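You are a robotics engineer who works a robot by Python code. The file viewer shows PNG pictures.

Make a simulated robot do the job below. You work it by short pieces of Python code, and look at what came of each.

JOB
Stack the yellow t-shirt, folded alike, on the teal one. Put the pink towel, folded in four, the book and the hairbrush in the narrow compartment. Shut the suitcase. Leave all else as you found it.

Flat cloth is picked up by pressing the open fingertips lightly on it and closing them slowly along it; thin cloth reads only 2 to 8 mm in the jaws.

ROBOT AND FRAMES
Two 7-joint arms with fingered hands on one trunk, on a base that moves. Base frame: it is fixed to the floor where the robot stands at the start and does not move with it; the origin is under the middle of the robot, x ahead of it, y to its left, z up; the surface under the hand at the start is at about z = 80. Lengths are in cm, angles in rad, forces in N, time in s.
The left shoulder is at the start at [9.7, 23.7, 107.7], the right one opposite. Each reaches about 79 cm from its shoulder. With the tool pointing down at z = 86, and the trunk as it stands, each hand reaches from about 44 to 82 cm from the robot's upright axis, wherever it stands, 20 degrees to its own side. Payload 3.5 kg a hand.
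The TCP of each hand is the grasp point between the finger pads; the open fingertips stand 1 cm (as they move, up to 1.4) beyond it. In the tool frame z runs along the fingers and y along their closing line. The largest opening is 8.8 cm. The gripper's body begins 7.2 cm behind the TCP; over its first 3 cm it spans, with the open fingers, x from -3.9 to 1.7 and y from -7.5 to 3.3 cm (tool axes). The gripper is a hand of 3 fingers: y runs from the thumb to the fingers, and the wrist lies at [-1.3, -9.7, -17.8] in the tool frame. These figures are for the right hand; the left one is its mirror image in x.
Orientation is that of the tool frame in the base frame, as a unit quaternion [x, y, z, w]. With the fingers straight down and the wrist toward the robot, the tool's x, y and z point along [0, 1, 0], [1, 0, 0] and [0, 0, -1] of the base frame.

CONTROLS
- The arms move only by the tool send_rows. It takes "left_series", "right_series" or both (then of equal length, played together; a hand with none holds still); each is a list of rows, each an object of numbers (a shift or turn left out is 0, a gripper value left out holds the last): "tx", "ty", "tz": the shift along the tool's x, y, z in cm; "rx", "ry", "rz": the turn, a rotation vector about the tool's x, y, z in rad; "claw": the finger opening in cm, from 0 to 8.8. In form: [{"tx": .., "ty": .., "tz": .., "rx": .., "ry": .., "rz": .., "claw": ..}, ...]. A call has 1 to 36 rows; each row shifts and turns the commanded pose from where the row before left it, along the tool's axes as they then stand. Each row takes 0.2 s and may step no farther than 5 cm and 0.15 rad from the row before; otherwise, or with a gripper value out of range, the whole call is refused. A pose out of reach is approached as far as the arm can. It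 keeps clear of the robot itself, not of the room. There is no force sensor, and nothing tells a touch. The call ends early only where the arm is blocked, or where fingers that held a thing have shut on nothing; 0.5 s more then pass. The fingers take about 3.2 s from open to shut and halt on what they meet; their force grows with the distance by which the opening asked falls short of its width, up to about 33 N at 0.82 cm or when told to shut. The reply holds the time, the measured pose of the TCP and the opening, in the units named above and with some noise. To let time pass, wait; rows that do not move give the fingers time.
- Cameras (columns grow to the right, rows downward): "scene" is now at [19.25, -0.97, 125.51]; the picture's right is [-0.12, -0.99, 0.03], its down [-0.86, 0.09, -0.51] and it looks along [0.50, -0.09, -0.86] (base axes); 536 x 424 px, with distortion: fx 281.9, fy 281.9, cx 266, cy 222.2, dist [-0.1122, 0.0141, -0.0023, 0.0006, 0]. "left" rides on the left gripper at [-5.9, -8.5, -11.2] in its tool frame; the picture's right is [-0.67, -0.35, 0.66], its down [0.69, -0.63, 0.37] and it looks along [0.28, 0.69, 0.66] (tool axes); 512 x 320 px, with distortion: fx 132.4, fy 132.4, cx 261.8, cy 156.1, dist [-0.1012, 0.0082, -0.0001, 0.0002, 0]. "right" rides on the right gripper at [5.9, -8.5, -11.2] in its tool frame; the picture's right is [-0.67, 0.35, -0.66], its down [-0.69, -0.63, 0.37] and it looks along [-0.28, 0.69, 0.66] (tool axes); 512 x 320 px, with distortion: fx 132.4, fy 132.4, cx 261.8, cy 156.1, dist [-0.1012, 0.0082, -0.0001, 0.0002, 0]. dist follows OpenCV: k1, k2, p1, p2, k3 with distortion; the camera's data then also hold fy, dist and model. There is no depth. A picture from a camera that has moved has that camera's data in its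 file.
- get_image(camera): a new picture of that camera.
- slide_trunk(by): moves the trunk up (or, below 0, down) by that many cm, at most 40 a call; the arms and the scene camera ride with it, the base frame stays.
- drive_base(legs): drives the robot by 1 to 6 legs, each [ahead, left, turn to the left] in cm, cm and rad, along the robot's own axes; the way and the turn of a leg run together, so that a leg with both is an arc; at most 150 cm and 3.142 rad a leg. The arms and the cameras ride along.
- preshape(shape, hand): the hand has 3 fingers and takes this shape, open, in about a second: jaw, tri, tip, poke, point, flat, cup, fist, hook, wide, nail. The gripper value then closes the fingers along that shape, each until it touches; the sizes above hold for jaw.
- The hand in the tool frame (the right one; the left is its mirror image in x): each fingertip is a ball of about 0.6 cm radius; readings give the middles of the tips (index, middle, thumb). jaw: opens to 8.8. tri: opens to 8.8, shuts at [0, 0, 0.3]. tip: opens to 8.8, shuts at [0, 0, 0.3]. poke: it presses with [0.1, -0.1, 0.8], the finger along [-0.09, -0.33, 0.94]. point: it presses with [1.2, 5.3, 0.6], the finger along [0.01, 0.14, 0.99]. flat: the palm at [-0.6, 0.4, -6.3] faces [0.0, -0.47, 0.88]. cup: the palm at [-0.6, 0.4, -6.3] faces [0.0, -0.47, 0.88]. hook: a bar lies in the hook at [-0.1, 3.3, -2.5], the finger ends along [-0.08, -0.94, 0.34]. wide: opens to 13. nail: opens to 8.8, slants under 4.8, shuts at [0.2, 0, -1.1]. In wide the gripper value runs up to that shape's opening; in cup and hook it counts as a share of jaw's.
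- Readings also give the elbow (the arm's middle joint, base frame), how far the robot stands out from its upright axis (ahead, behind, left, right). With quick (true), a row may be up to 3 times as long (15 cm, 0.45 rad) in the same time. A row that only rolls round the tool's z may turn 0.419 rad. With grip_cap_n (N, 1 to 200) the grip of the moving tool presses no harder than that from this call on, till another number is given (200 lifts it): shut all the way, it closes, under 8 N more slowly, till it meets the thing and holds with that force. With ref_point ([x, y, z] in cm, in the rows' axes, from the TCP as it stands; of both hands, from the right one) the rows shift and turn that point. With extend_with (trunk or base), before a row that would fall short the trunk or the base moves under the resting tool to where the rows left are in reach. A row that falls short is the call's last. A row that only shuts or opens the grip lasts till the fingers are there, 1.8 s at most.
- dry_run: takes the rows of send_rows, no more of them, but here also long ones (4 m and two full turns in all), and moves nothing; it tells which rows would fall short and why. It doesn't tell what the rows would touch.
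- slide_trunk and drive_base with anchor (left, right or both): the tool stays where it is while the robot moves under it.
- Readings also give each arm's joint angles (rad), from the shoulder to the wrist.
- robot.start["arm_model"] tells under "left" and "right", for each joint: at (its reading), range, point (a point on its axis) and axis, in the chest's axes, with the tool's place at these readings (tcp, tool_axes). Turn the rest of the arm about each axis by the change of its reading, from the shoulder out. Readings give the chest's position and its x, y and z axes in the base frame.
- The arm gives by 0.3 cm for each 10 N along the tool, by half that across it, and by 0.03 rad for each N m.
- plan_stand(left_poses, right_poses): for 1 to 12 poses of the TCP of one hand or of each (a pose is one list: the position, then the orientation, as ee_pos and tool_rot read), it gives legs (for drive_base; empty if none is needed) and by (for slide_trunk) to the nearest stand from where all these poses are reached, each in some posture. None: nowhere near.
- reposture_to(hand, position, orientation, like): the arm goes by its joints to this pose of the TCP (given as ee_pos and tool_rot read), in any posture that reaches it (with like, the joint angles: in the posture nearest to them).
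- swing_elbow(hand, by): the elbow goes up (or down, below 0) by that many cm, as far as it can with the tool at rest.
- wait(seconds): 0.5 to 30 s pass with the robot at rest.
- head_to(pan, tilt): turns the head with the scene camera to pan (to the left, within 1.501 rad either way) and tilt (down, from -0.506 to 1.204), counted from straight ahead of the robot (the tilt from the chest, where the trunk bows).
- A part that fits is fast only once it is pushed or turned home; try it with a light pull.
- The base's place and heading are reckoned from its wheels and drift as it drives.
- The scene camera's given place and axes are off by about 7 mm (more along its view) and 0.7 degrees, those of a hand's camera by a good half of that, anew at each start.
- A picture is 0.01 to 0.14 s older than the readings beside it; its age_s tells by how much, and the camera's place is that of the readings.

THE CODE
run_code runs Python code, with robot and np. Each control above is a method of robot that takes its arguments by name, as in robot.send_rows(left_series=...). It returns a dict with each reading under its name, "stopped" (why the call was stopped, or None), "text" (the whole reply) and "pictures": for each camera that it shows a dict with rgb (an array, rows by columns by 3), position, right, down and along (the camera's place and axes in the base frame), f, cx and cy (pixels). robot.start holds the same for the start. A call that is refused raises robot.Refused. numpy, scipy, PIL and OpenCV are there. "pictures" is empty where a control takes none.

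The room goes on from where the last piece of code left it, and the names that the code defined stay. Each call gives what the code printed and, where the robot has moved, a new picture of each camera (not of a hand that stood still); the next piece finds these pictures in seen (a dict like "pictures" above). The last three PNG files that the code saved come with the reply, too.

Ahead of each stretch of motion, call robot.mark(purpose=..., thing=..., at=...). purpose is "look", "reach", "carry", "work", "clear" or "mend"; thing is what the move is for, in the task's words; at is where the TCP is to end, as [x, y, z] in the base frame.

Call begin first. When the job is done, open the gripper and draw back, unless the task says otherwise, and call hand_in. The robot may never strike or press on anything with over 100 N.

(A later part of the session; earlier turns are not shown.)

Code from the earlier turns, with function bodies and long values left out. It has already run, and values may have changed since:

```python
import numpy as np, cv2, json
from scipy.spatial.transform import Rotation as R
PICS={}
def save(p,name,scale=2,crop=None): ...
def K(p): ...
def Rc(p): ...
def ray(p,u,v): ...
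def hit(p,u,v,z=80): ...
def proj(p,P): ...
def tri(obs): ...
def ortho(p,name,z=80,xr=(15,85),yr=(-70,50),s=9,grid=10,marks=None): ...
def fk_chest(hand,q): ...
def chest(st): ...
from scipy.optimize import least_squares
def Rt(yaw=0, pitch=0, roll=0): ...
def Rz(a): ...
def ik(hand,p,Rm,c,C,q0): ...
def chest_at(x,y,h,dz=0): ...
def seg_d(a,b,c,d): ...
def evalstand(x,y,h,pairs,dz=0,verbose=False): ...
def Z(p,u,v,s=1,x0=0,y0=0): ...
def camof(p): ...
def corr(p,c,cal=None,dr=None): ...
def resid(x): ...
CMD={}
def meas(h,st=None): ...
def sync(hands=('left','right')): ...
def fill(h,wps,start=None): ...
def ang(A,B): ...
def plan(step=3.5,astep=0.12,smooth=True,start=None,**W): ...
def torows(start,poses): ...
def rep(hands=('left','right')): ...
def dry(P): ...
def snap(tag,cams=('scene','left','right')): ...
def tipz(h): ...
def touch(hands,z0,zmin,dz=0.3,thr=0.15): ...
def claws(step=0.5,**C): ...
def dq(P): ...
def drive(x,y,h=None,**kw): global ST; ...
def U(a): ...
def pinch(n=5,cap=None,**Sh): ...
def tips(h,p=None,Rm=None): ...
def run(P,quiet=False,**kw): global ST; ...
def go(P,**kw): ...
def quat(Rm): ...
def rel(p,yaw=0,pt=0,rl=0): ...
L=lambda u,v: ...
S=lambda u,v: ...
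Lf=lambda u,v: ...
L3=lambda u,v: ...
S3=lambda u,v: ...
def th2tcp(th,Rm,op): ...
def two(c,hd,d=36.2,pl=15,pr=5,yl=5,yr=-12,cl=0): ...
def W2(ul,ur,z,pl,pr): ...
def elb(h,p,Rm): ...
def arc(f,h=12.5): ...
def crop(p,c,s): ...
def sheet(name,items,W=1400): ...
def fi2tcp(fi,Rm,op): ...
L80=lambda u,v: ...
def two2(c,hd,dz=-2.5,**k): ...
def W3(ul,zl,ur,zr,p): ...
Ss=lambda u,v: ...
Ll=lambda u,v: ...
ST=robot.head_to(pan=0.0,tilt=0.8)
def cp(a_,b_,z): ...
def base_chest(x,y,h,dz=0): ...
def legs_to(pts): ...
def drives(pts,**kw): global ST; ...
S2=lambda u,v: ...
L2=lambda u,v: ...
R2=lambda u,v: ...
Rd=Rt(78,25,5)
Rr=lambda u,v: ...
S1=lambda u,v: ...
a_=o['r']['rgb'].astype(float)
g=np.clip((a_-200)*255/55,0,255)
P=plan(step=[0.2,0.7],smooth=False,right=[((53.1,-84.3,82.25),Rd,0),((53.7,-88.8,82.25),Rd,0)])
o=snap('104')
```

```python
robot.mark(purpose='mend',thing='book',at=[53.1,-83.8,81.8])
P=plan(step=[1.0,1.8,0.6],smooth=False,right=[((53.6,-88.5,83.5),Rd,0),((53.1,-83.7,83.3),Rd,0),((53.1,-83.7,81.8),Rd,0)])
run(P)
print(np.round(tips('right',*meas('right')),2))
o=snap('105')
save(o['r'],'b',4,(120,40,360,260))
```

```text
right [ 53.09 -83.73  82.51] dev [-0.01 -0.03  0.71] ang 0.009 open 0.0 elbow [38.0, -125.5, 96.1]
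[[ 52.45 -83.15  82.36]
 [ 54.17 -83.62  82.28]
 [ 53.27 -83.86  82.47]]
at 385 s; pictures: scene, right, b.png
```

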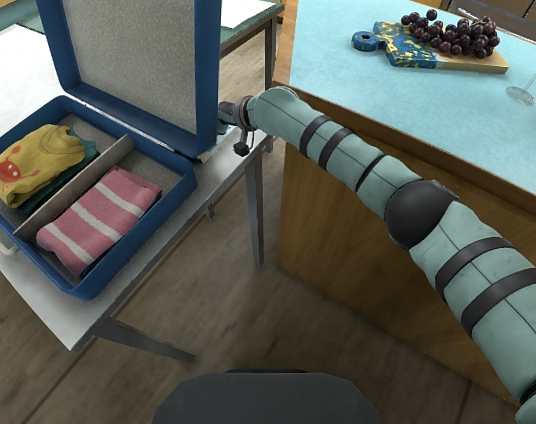

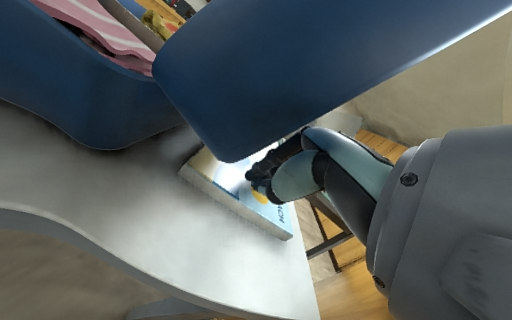

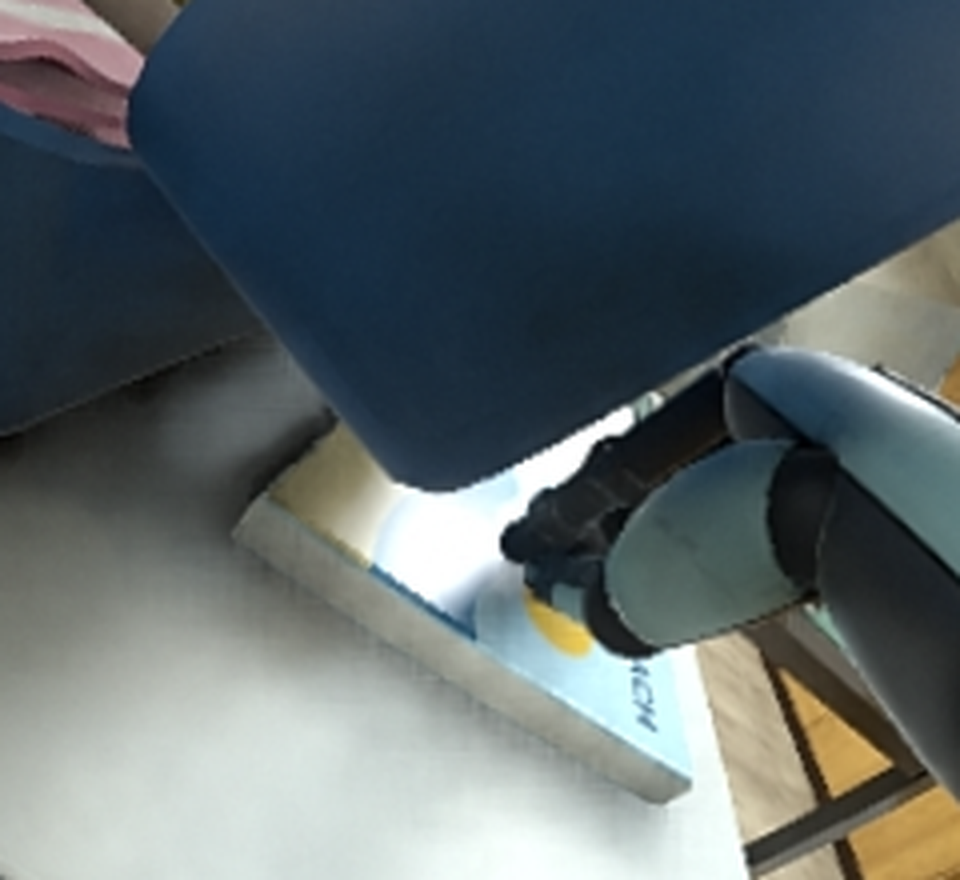

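```python
robot.mark(purpose='work',thing='book',at=[53.9,-90,82])
P=plan(step=0.5,smooth=False,right=[((53.35,-85.7,81.85),Rd,0)])
run(P)
o=snap('106')
save(o['r'],'b',4,(120,40,360,260))
```

```text
right [ 53.37 -85.78  82.45] dev [ 0.02 -0.08  0.6 ] ang 0.012 open 0.0 elbow [38.8, -128.0, 95.2]
at 387 s; pictures: scene, right, b.png
```

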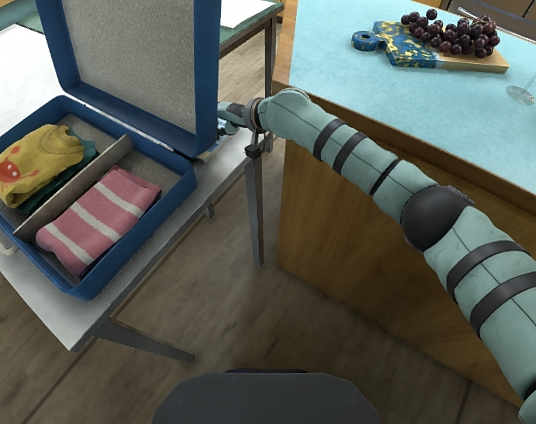

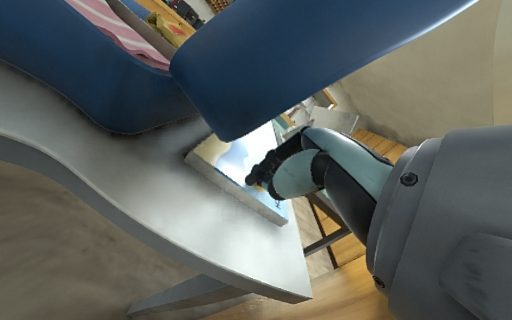

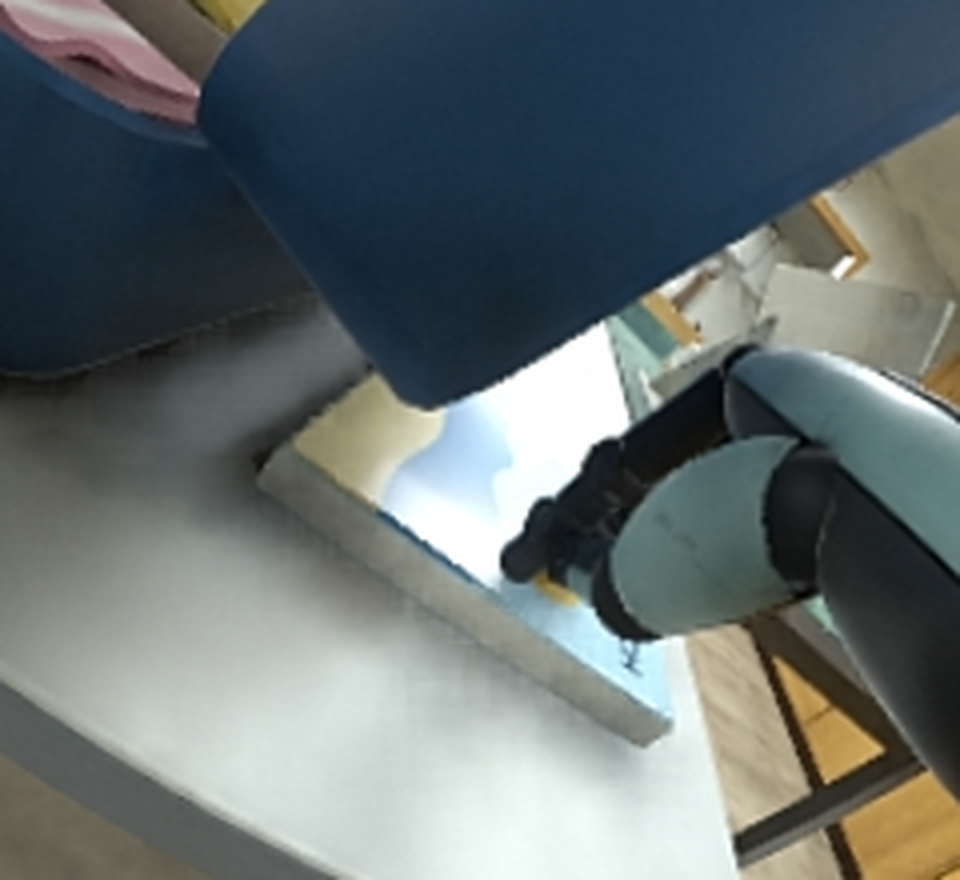

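```python
for k,pts in [('r103',[(243,522),(654,788)]),('r105',[(233,535),(661,805)]),('r106',[(257,482),(647,747)])]:
    print(k,[np.round(hit(*Z(PICS[k],*q_,4,120,40),80),2) for q_ in pts])
print(np.round(tips('right',*meas('right')),2),ST['right_fingertips'])
```

```text
r103 [array([ 46.06, -85.69,  80.  ]), array([ 59.38, -88.16,  80.  ])]
r105 [array([ 46.07, -85.73,  80.  ]), array([ 59.42, -88.1 ,  80.  ])]
r106 [array([ 46.19, -86.  ,  80.  ]), array([ 59.62, -88.38,  80.  ])]
[[ 52.67 -86.04  82.21]
 [ 54.45 -84.99  82.19]
 [ 53.8  -85.41  83.  ]] [[0.61, -0.49, 0.09], [-0.91, 0.82, 0.6], [-0.3, 0.66, -0.32]]
at 387 s; pictures: none, as the robot has not moved
```

```python
robot.mark(purpose='mend',thing='book',at=[55.5,-92,87])
P=plan(step=[0.8,2],right=[((53.4,-86,84),Rd,0),((54.5,-93,87),Rt(82,12,8),0)])
run(P)
drives([(5,-119,0.42)],anchor='right')
ST=robot.preshape(shape='wide',hand='right');CMD['right']=(CMD['right'][0],CMD['right'][1],13.0)
rep();print(ST['right_fingertips'])
o=snap('107')
save(o['s'],'a',4,(100,60,400,280))
save(o['r'],'b',4,(120,40,360,260))
```

```text
right [ 54.5  -93.04  87.03] dev [ 0.   -0.04  0.03] ang 0.004 open 0.0 elbow [41.9, -131.9, 99.3]
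None [4.69, -118.74, 0.421]
left [ 23.91 -64.89 103.  ] dev [ 0.02  0.04 -0.02] ang 0.003 open 4.26 elbow [-4.8, -65.6, 98.1]
right [ 54.57 -92.96  87.  ] dev [ 0.01  0.04 -0.02] ang 0.000 open 12.79 elbow [52.3, -134.9, 98.3]
[[0.65, 6.59, -1.0], [-0.9, 6.96, -0.92], [-0.06, -6.9, -0.94]]
at 392 s; pictures: scene, right, left, a.png, b.png
```

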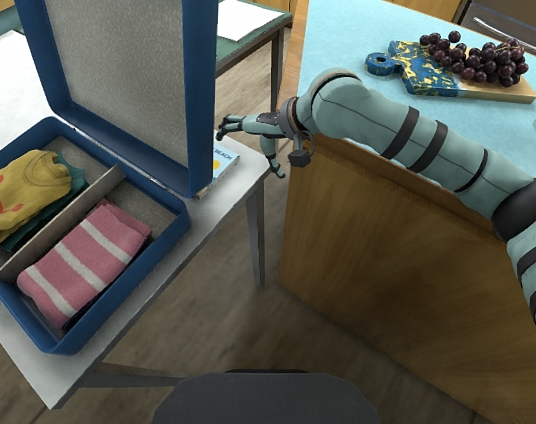

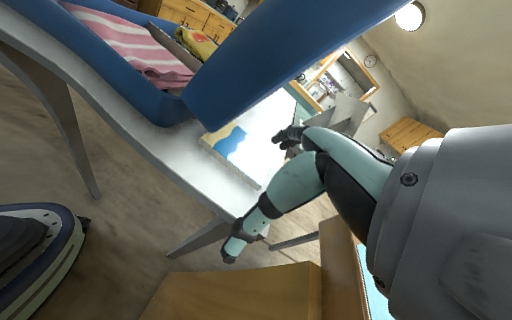

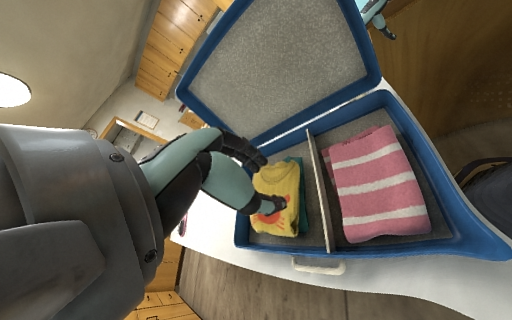

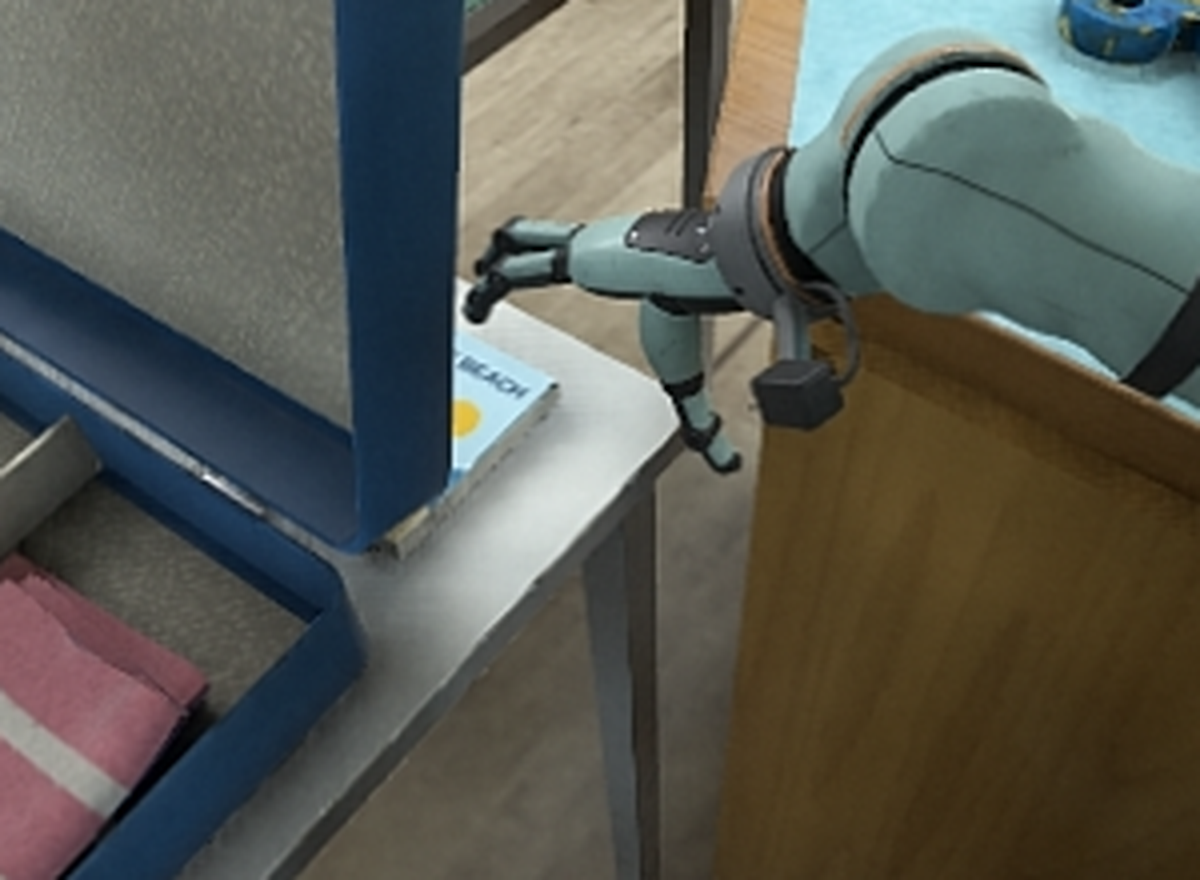

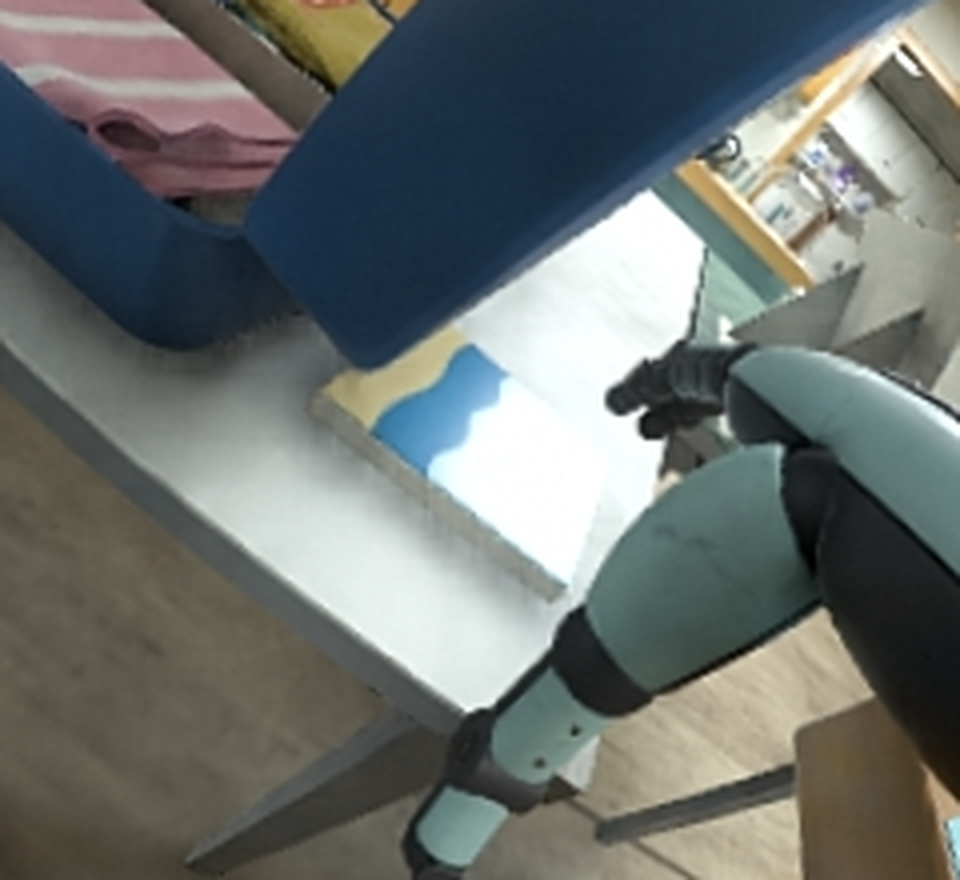

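```python
Rr=lambda u,v:Z(o['r'],u,v,4,120,40)
sp=[hit(*Rr(*q_),81.55) for q_ in [(452,326),(470,343),(511,375)]];print('spine',np.round(sp,2))
fe=[hit(*Rr(*q_),81.55) for q_ in [(324,391),(567,586)]];print('fore edge top',np.round(fe,2))
print('fore edge bottom',[np.round(hit(*Rr(*q_),80),2) for q_ in [(308,410),(550,603)]])
print('lid corner',tri([Rr(368,370),Z(PICS['r102'],350,474,4,120,40),Z(PICS['r104'],432,334,4,120,40)]))
# lid back edge further up
print('island corner',tri([Rr(797,737),Z(o['s'],700,300,4,100,60)]))
ub=(fe[1]-fe[0]);ub/=np.linalg.norm(ub);vb=np.array([-ub[1],ub[0],0]);print(np.degrees(np.arctan2(ub[1],ub[0])),np.linalg.norm(fe[1]-fe[0]),[(s_-fe[0])@vb for s_ in sp])
Bc=(fe[0]+fe[1])/2+vb*5.1;print('centre',Bc)
Rb=Rt(86,0,14);pb=Bc+ub*2.0;pb[2]=80.3
print('tips',np.round(tips('right',pb,Rb),2))
print('cam',np.round(pb+Rb@[6.2,-9.3,-12],1),'wrist',elb('right',pb,Rb))
c,C=chest(ST);q=np.array(ST['right_joint angles']);q,e,pts=ik('right',pb,Rb,c,C,q);print(np.round(q,2),e,np.round(pts[3],1))
```

```text
spine [[ 49.17 -75.91  81.55]
 [ 50.49 -76.29  81.55]
 [ 53.37 -76.53  81.55]]
fore edge top [[ 46.43 -86.05  81.55]
 [ 59.01 -88.37  81.55]]
fore edge bottom [array([ 46.2 , -85.86,  80.  ]), array([ 59.24, -88.33,  80.  ])]
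lid corner (array([ 47.67856188, -88.10095697,  85.17445743]), [0.6, 0.5, 0.3])
island corner (array([ 59.67497937, -96.55517528,  90.07965601]), [8.7, 4.1])
-10.463939736364507 12.788726154007701 [np.float64(10.47076079326348), np.float64(10.341019024775019), np.float64(10.623153233358435)]
centre [ 53.64412261 -82.19838792  81.55      ]
tips [[ 55.68 -75.96  81.43]
 [ 57.19 -75.7   80.97]
 [ 55.41 -89.46  81.2 ]]
cam [ 51.9 -91.6  93.4] wrist [ 60.5 -92.6  97.3]
[ 1.51  0.09 -0.81  0.59  1.78 -1.22 -0.1 ] 0.009514413722280967 [  45.9 -117.3   99.6]
at 392 s; pictures: none, as the robot has not moved
```

```python
robot.mark(purpose='reach',thing='book',at=[55.65,-82.25,80.6])
ST=robot.swing_elbow(hand='right',by=7);rep(['right'])
Rb=Rt(85,0,14);pb=np.array([55.6,-82.25,80.6])
P=plan(step=[1.5,1.2],right=[((55.3,-88,84.2),Rt(85,3,13),13),(pb+[0,-1.5,2.3],Rb,13)])
if go(P):
    o=snap('108')
    save(o['s'],'a',6,(170,70,370,230))
    save(o['r'],'b',3,(60,20,380,300))
```

```text
right [ 54.6  -92.94  87.01] dev [ 0.04  0.06 -0.01] ang 0.002 open 13.0 elbow [53.9, -135.2, 105.1]
right [ 55.68 -83.72  82.88] dev [ 0.08  0.03 -0.02] ang 0.003 open 13.0 elbow [49.4, -120.7, 102.9]
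at 395 s; pictures: scene, right, a.png, b.png
```

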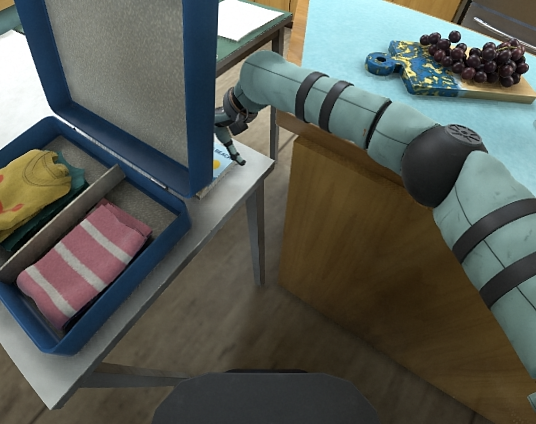

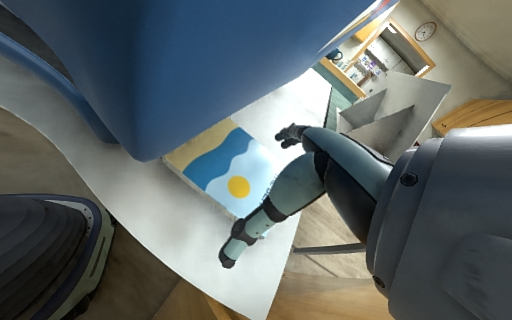

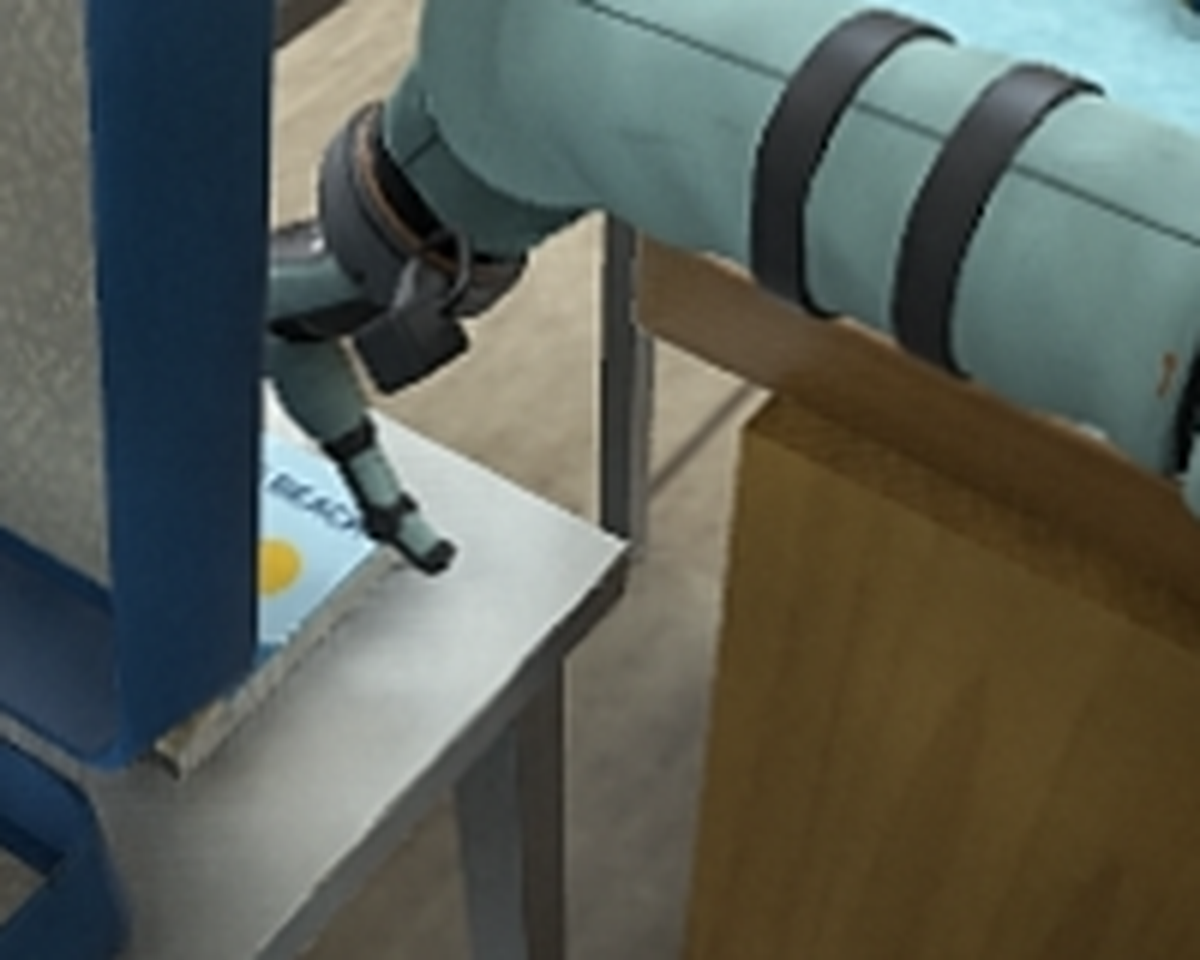

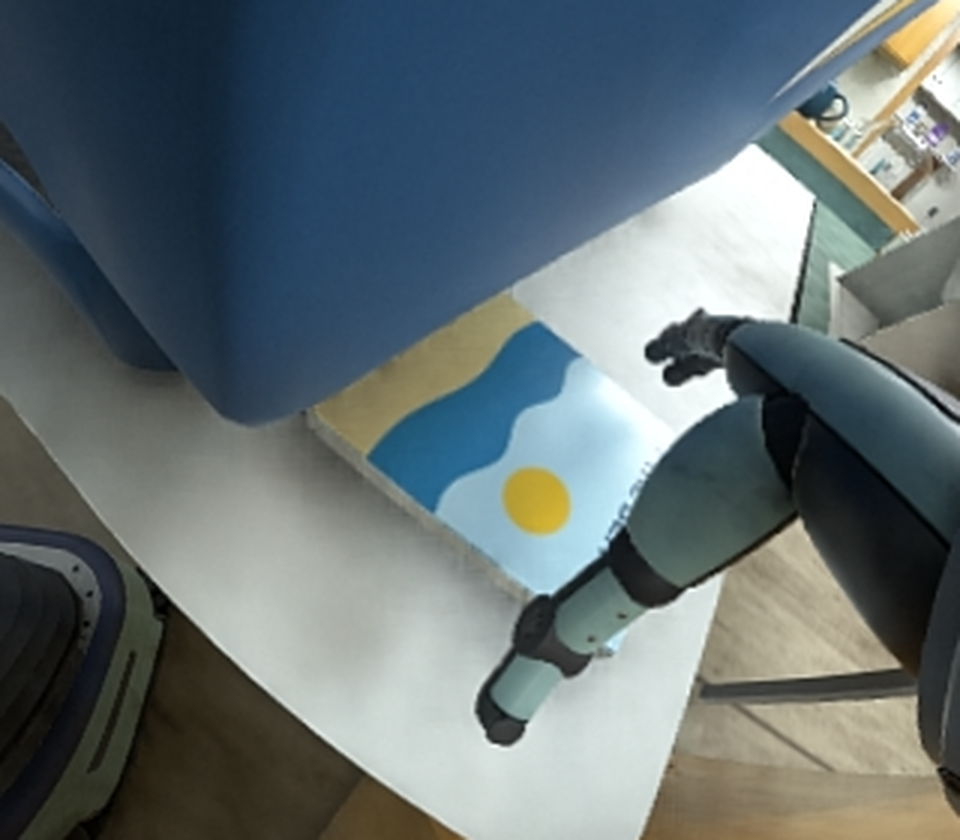

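```python
Rr=lambda u,v:Z(o['r'],u,v,3,60,20)
print('spine',[np.round(hit(*Rr(*q_),81.55),2) for q_ in [(512,292),(582,357),(670,425)]])
print(ST['right_fingertips'])
pb=np.array([55.2,-82.15,80.6])
P=plan(step=[1.0,0.8],smooth=False,right=[(pb+[0,0,2.0],Rb,13),(pb,Rb,13)])
go(P)
print(np.round(tips('right',*meas('right')),2))
P=claws(0.6,right=8.8);P['right']+=[P['right'][-1]]*2
run(P,grip_cap_n=20)
print(ST['right_fingertips'],np.round(tips('right',*meas('right')),2))
o=snap('109')
save(o['r'],'b',3,(60,20,380,300))
```

```text
spine [array([ 48.62, -75.4 ,  81.55]), array([ 53.41, -76.72,  81.55]), array([ 59.11, -77.45,  81.55])]
[[0.5, 6.99, -1.28], [-0.98, 7.13, -1.07], [-0.04, -7.13, -1.29]]
right [ 55.27 -82.09  80.57] dev [ 0.07  0.06 -0.03] ang 0.002 open 13.0 elbow [47.5, -118.3, 101.7]
[[ 55.7  -75.11  81.94]
 [ 57.09 -75.09  81.38]
 [ 55.   -89.23  81.8 ]]
right [ 55.28 -82.11  80.67] dev [0.08 0.04 0.07] ang 0.003 open 10.94 elbow [47.5, -118.3, 101.8]
[[0.57, 6.02, -0.3], [-0.89, 5.93, -0.35], [0.06, -5.51, -0.21]] [[ 55.32 -76.07  81.12]
 [ 56.74 -76.29  80.81]
 [ 54.79 -87.6   80.87]]
at 401 s; pictures: scene, right, b.png
```

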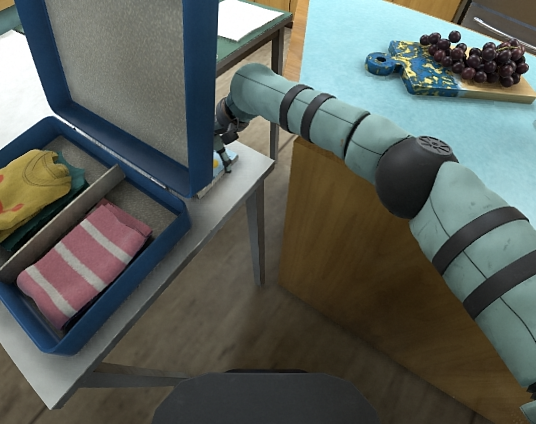

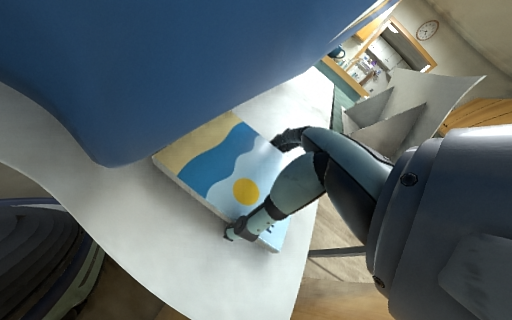

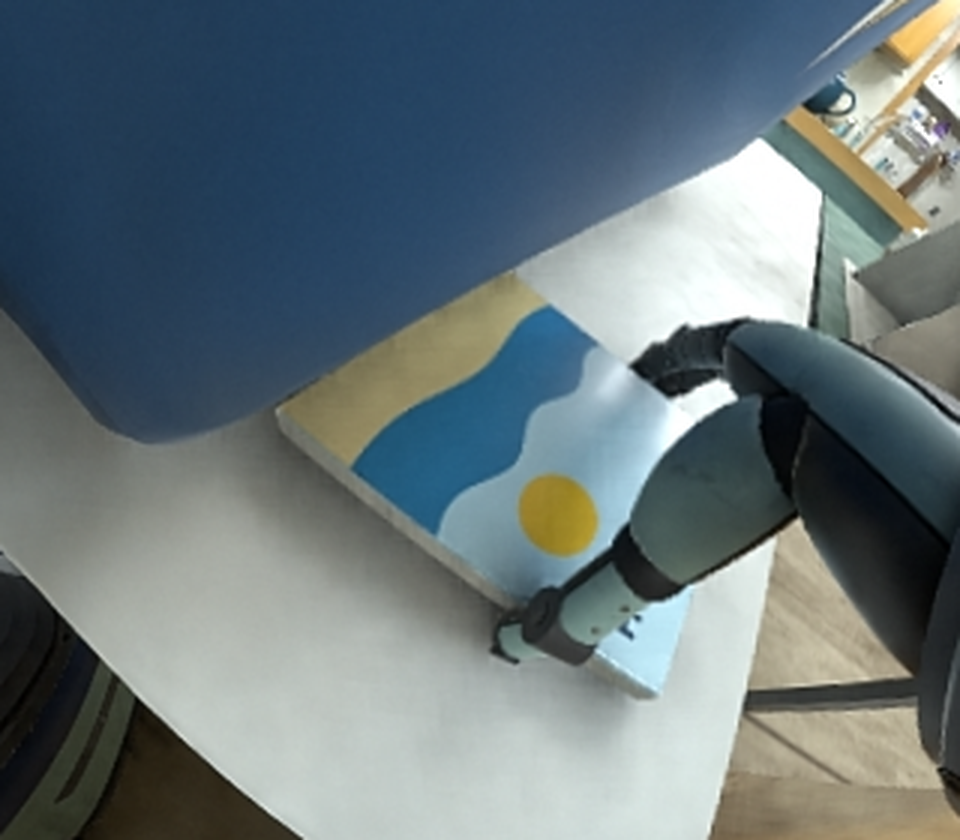

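```python
robot.mark(purpose='carry',thing='book',at=[27.5,-74.8,85])
P=plan(step=[0.6,1.2],right=[(pb+[0,-0.3,1.3],Rb,8.8),(pb+[-0.7,-5,2.2],Rb,8.8)])
run(P)
print(ST['right_fingertips'])
o=snap('110')
save(o['r'],'b',3,(60,20,380,300))
save(o['s'],'a',6,(150,70,350,230))
```

```text
right [ 54.48 -87.18  82.77] dev [-0.02 -0.03 -0.03] ang 0.004 open 10.82 elbow [51.6, -125.3, 103.2]
[[0.45, 6.02, -0.34], [-0.93, 5.83, -0.25], [0.06, -5.51, -0.21]]
at 403 s; pictures: scene, right, b.png, a.png
```

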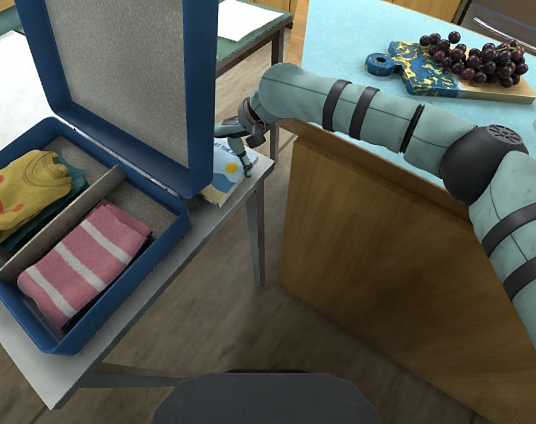

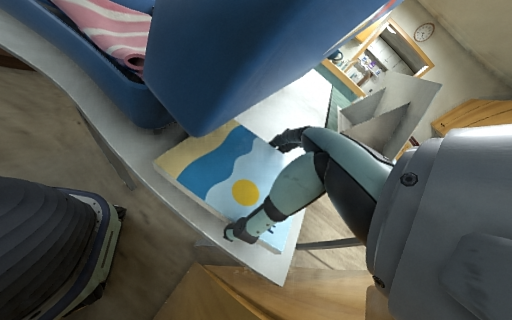

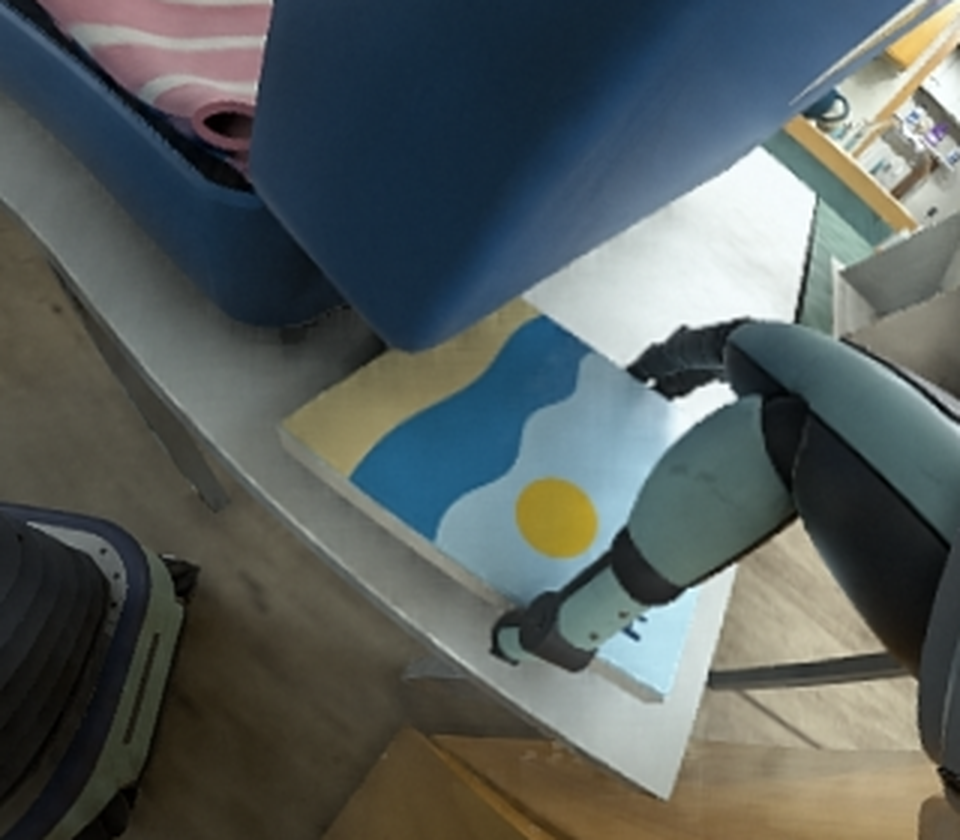

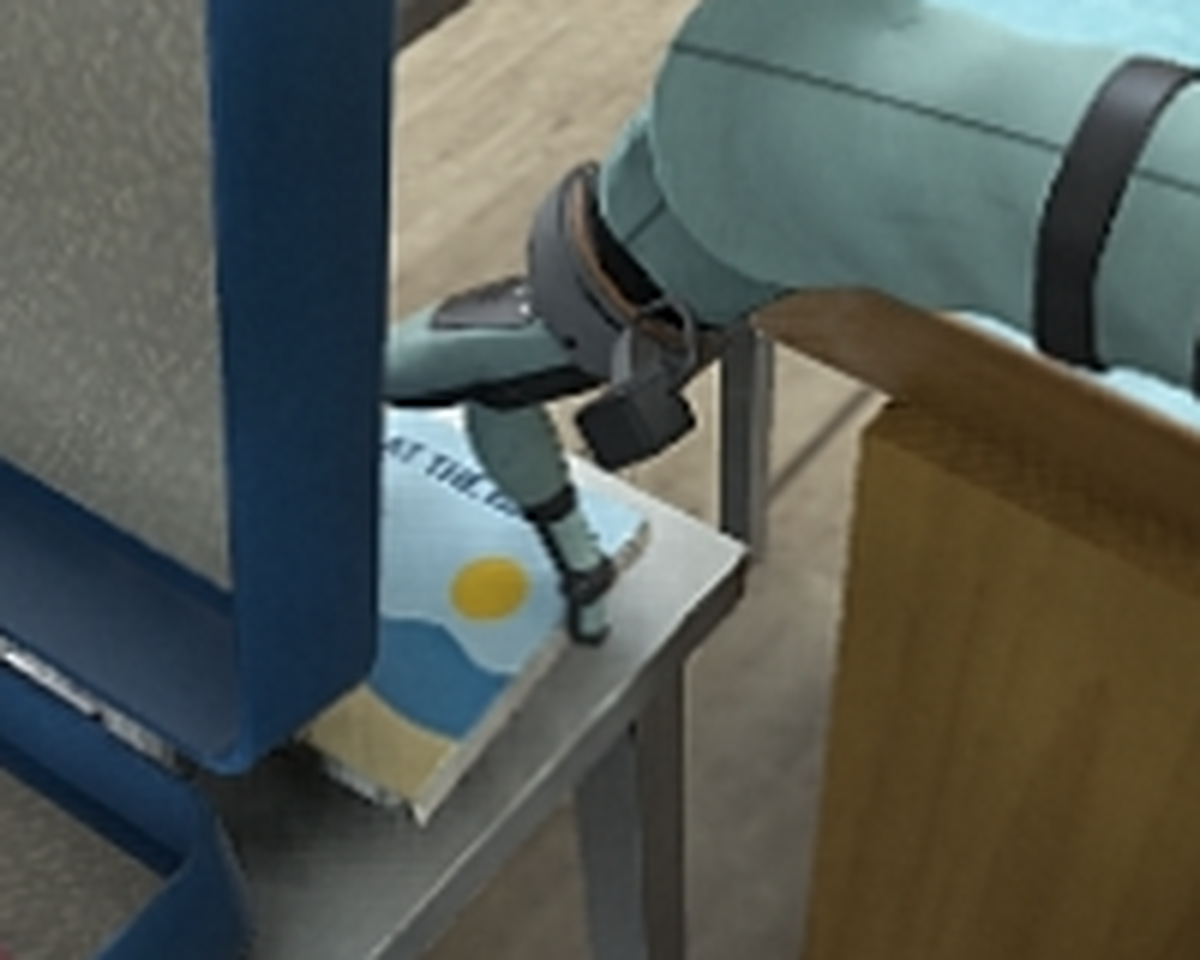

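```python
Rr=lambda u,v:Z(o['r'],u,v,3,60,20);Ss=lambda u,v:Z(o['s'],u,v,6,150,70)
print('near right top',tri([Rr(283,422),Ss(415,805)]))
print('far right top',tri([Rr(663,699),Ss(645,520)]))
print('sun',tri([Rr(556,517),Ss(490,589)]))
print(np.round(tips('right',*meas('right')),2))
def pnp(p,obs,model):
    from scipy.optimize import least_squares
    def f(x):
        Rm=R.from_rotvec(x[3:]).as_matrix();return (proj(p,np.array(model)@Rm.T+x[:3])-np.array(obs)).ravel()
    return f
# sun position in the book from picture 109, where it lay flat
R9=lambda u,v:Z(PICS['r109'],u,v,3,60,20)
m=[hit(*R9(*q_),81.55) for q_ in [(277,408),(657,697),(557,515),(552,305),(352,467),(437,537),(598,347)]]
ob=[Rr(*q_)[1:] for q_ in [(283,422),(663,699),(556,517),(541,315),(350,480),(436,545),(590,352)]]
c0=np.mean(m,0);m=np.array(m)-c0
s_=least_squares(pnp(o['r'],ob,m),[*(c0+[-0.7,-5,2.2]),0,0,0]);print(np.round(s_.x[:3]-c0,2),np.round(np.degrees(s_.x[3:]),1),np.round(s_.fun,1))
print(np.round(m@R.from_rotvec(s_.x[3:]).as_matrix().T+s_.x[:3],2))
```

```text
near right top (array([ 45.48828936, -90.9660412 ,  83.00615111]), [1.0, 0.5])
far right top (array([ 57.21730826, -93.44592971,  85.49022602]), [3.8, 1.3])
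sun (array([ 53.79643733, -89.30303694,  83.3684949 ]), [2.1, 1.0])
[[ 54.65 -81.15  83.23]
 [ 55.95 -81.46  82.81]
 [ 53.99 -92.67  82.97]]
[-0.77 -5.14  1.72] [-1.6 -3.6  0.7] [-1.5  0.9 -0.  -0.8 -0.3  0.4  1.2  0.2  0.5 -0.5  0.  -0.6  0.6  0.6]
[[ 45.47 -91.18  82.98]
 [ 58.58 -93.18  83.86]
 [ 53.74 -89.62  83.46]
 [ 49.67 -80.87  82.96]
 [ 48.07 -91.48  83.15]
 [ 50.97 -91.96  83.35]
 [ 52.4  -81.55  83.15]]
at 403 s; pictures: none, as the robot has not moved
```

```python
Rb=Rt(85,0,15.5)
W=[((52,-98,85.5),Rb,8.8),((44,-100,92.5),Rb,8.8),((33,-96,94),Rb,8.8),((31,-85,93.5),Rb,8.8),((32.5,-77.5,91.5),Rb,8.8)]
P=plan(step=[1.8,2.2,2.4,2.4,2],right=W)
if go(P,grip_cap_n=27):
    print(ST['right_fingertips'])
    o=snap('111')
    save(o['s'],'a',4,(0,80,260,380))
    save(o['r'],'b',2)
    ortho(o['s'],'c',86.8,(5,50),(-95,-50),18,5)
```

```text
right [ 32.46 -77.4   91.4 ] dev [-0.04  0.1  -0.1 ] ang 0.002 open 10.28 elbow [46.1, -115.3, 109.7]
[[0.49, 5.92, -0.26], [-0.92, 5.84, -0.17], [0.03, -5.43, -0.12]]
at 409 s; pictures: scene, right, a.png, b.png, c.png
```

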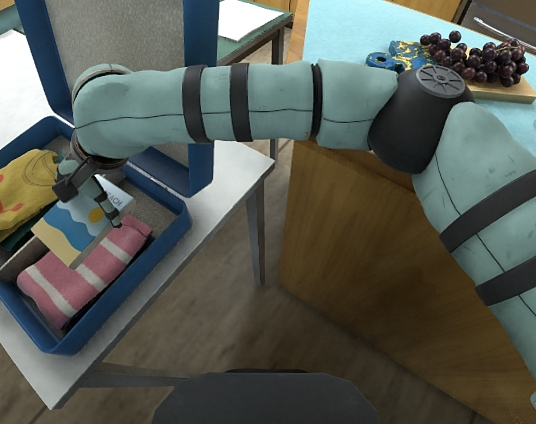

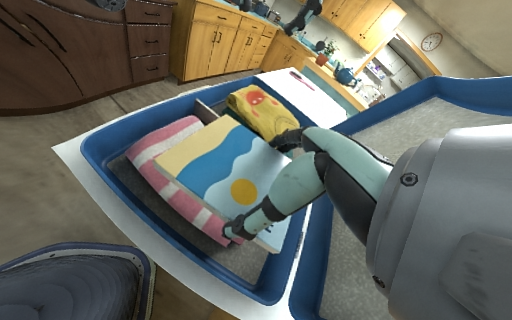

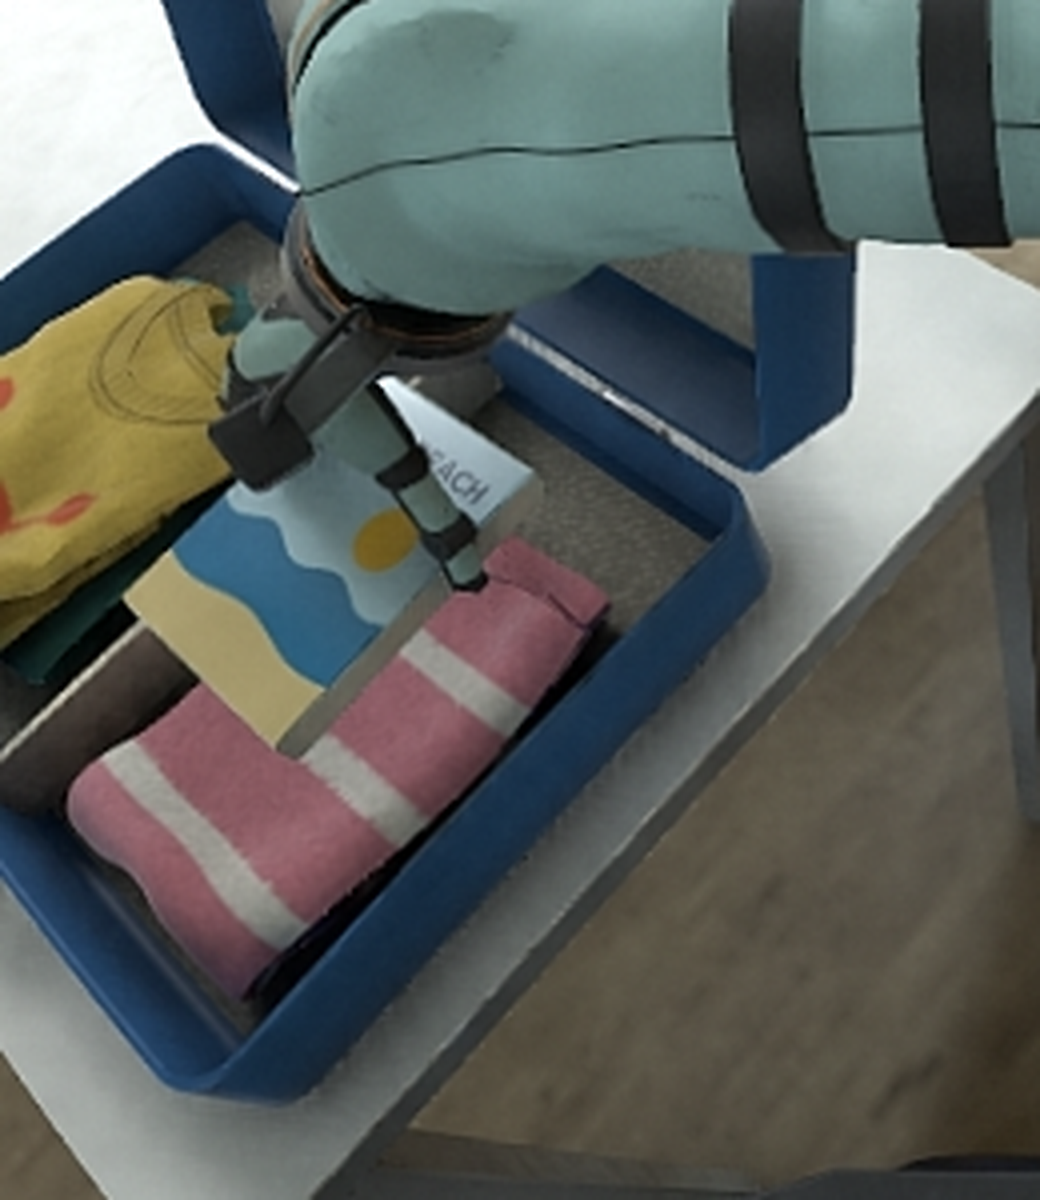

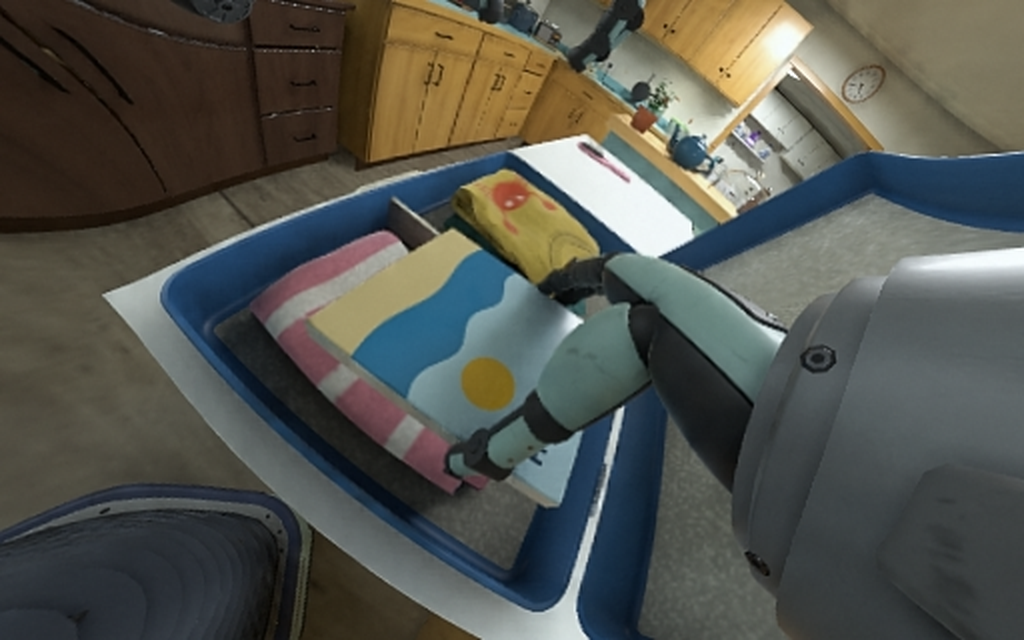

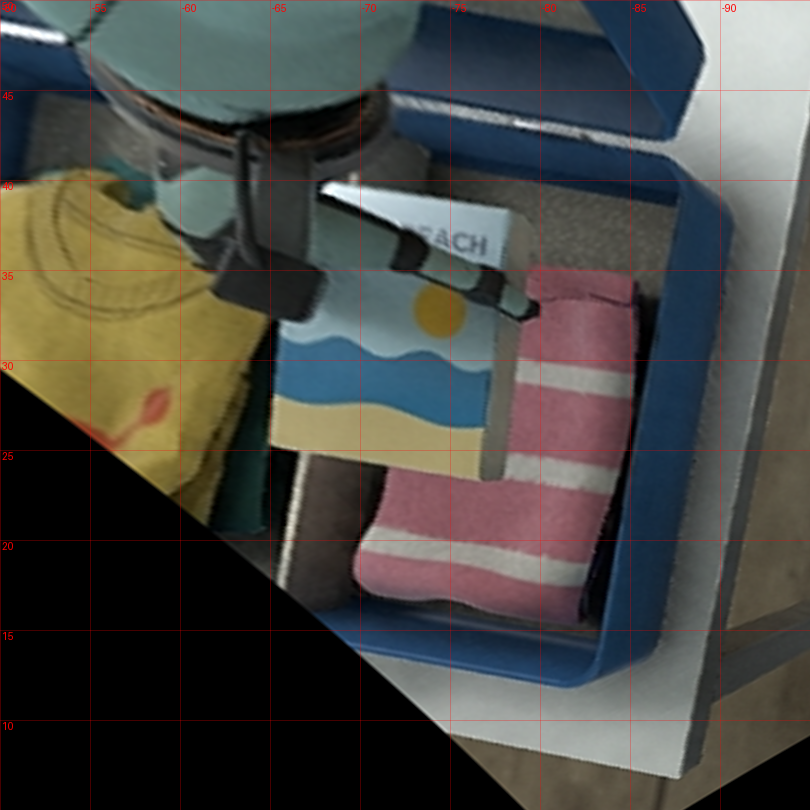

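```python
P=plan(step=[1.5,0.6],right=[((33.2,-77.6,86.2),Rb,8.8),((33.2,-77.6,84.2),Rb,8.8)])
if go(P):
    print(ST['right_fingertips'],np.round(tips('right',*meas('right')),2))
    o=snap('112')
    save(o['s'],'a',6,(20,150,200,320))
    save(o['r'],'b',4,(110,70,330,300))
```

```text
right [ 33.27 -77.54  84.06] dev [ 0.07  0.06 -0.14] ang 0.002 open 10.3 elbow [45.9, -115.5, 104.9]
[[0.44, 5.85, -0.3], [-0.92, 5.84, -0.17], [-0.02, -5.41, -0.06]] [[ 33.43 -71.68  84.47]
 [ 34.71 -71.8   83.98]
 [ 32.84 -82.93  84.11]]
at 411 s; pictures: scene, right, a.png, b.png
```

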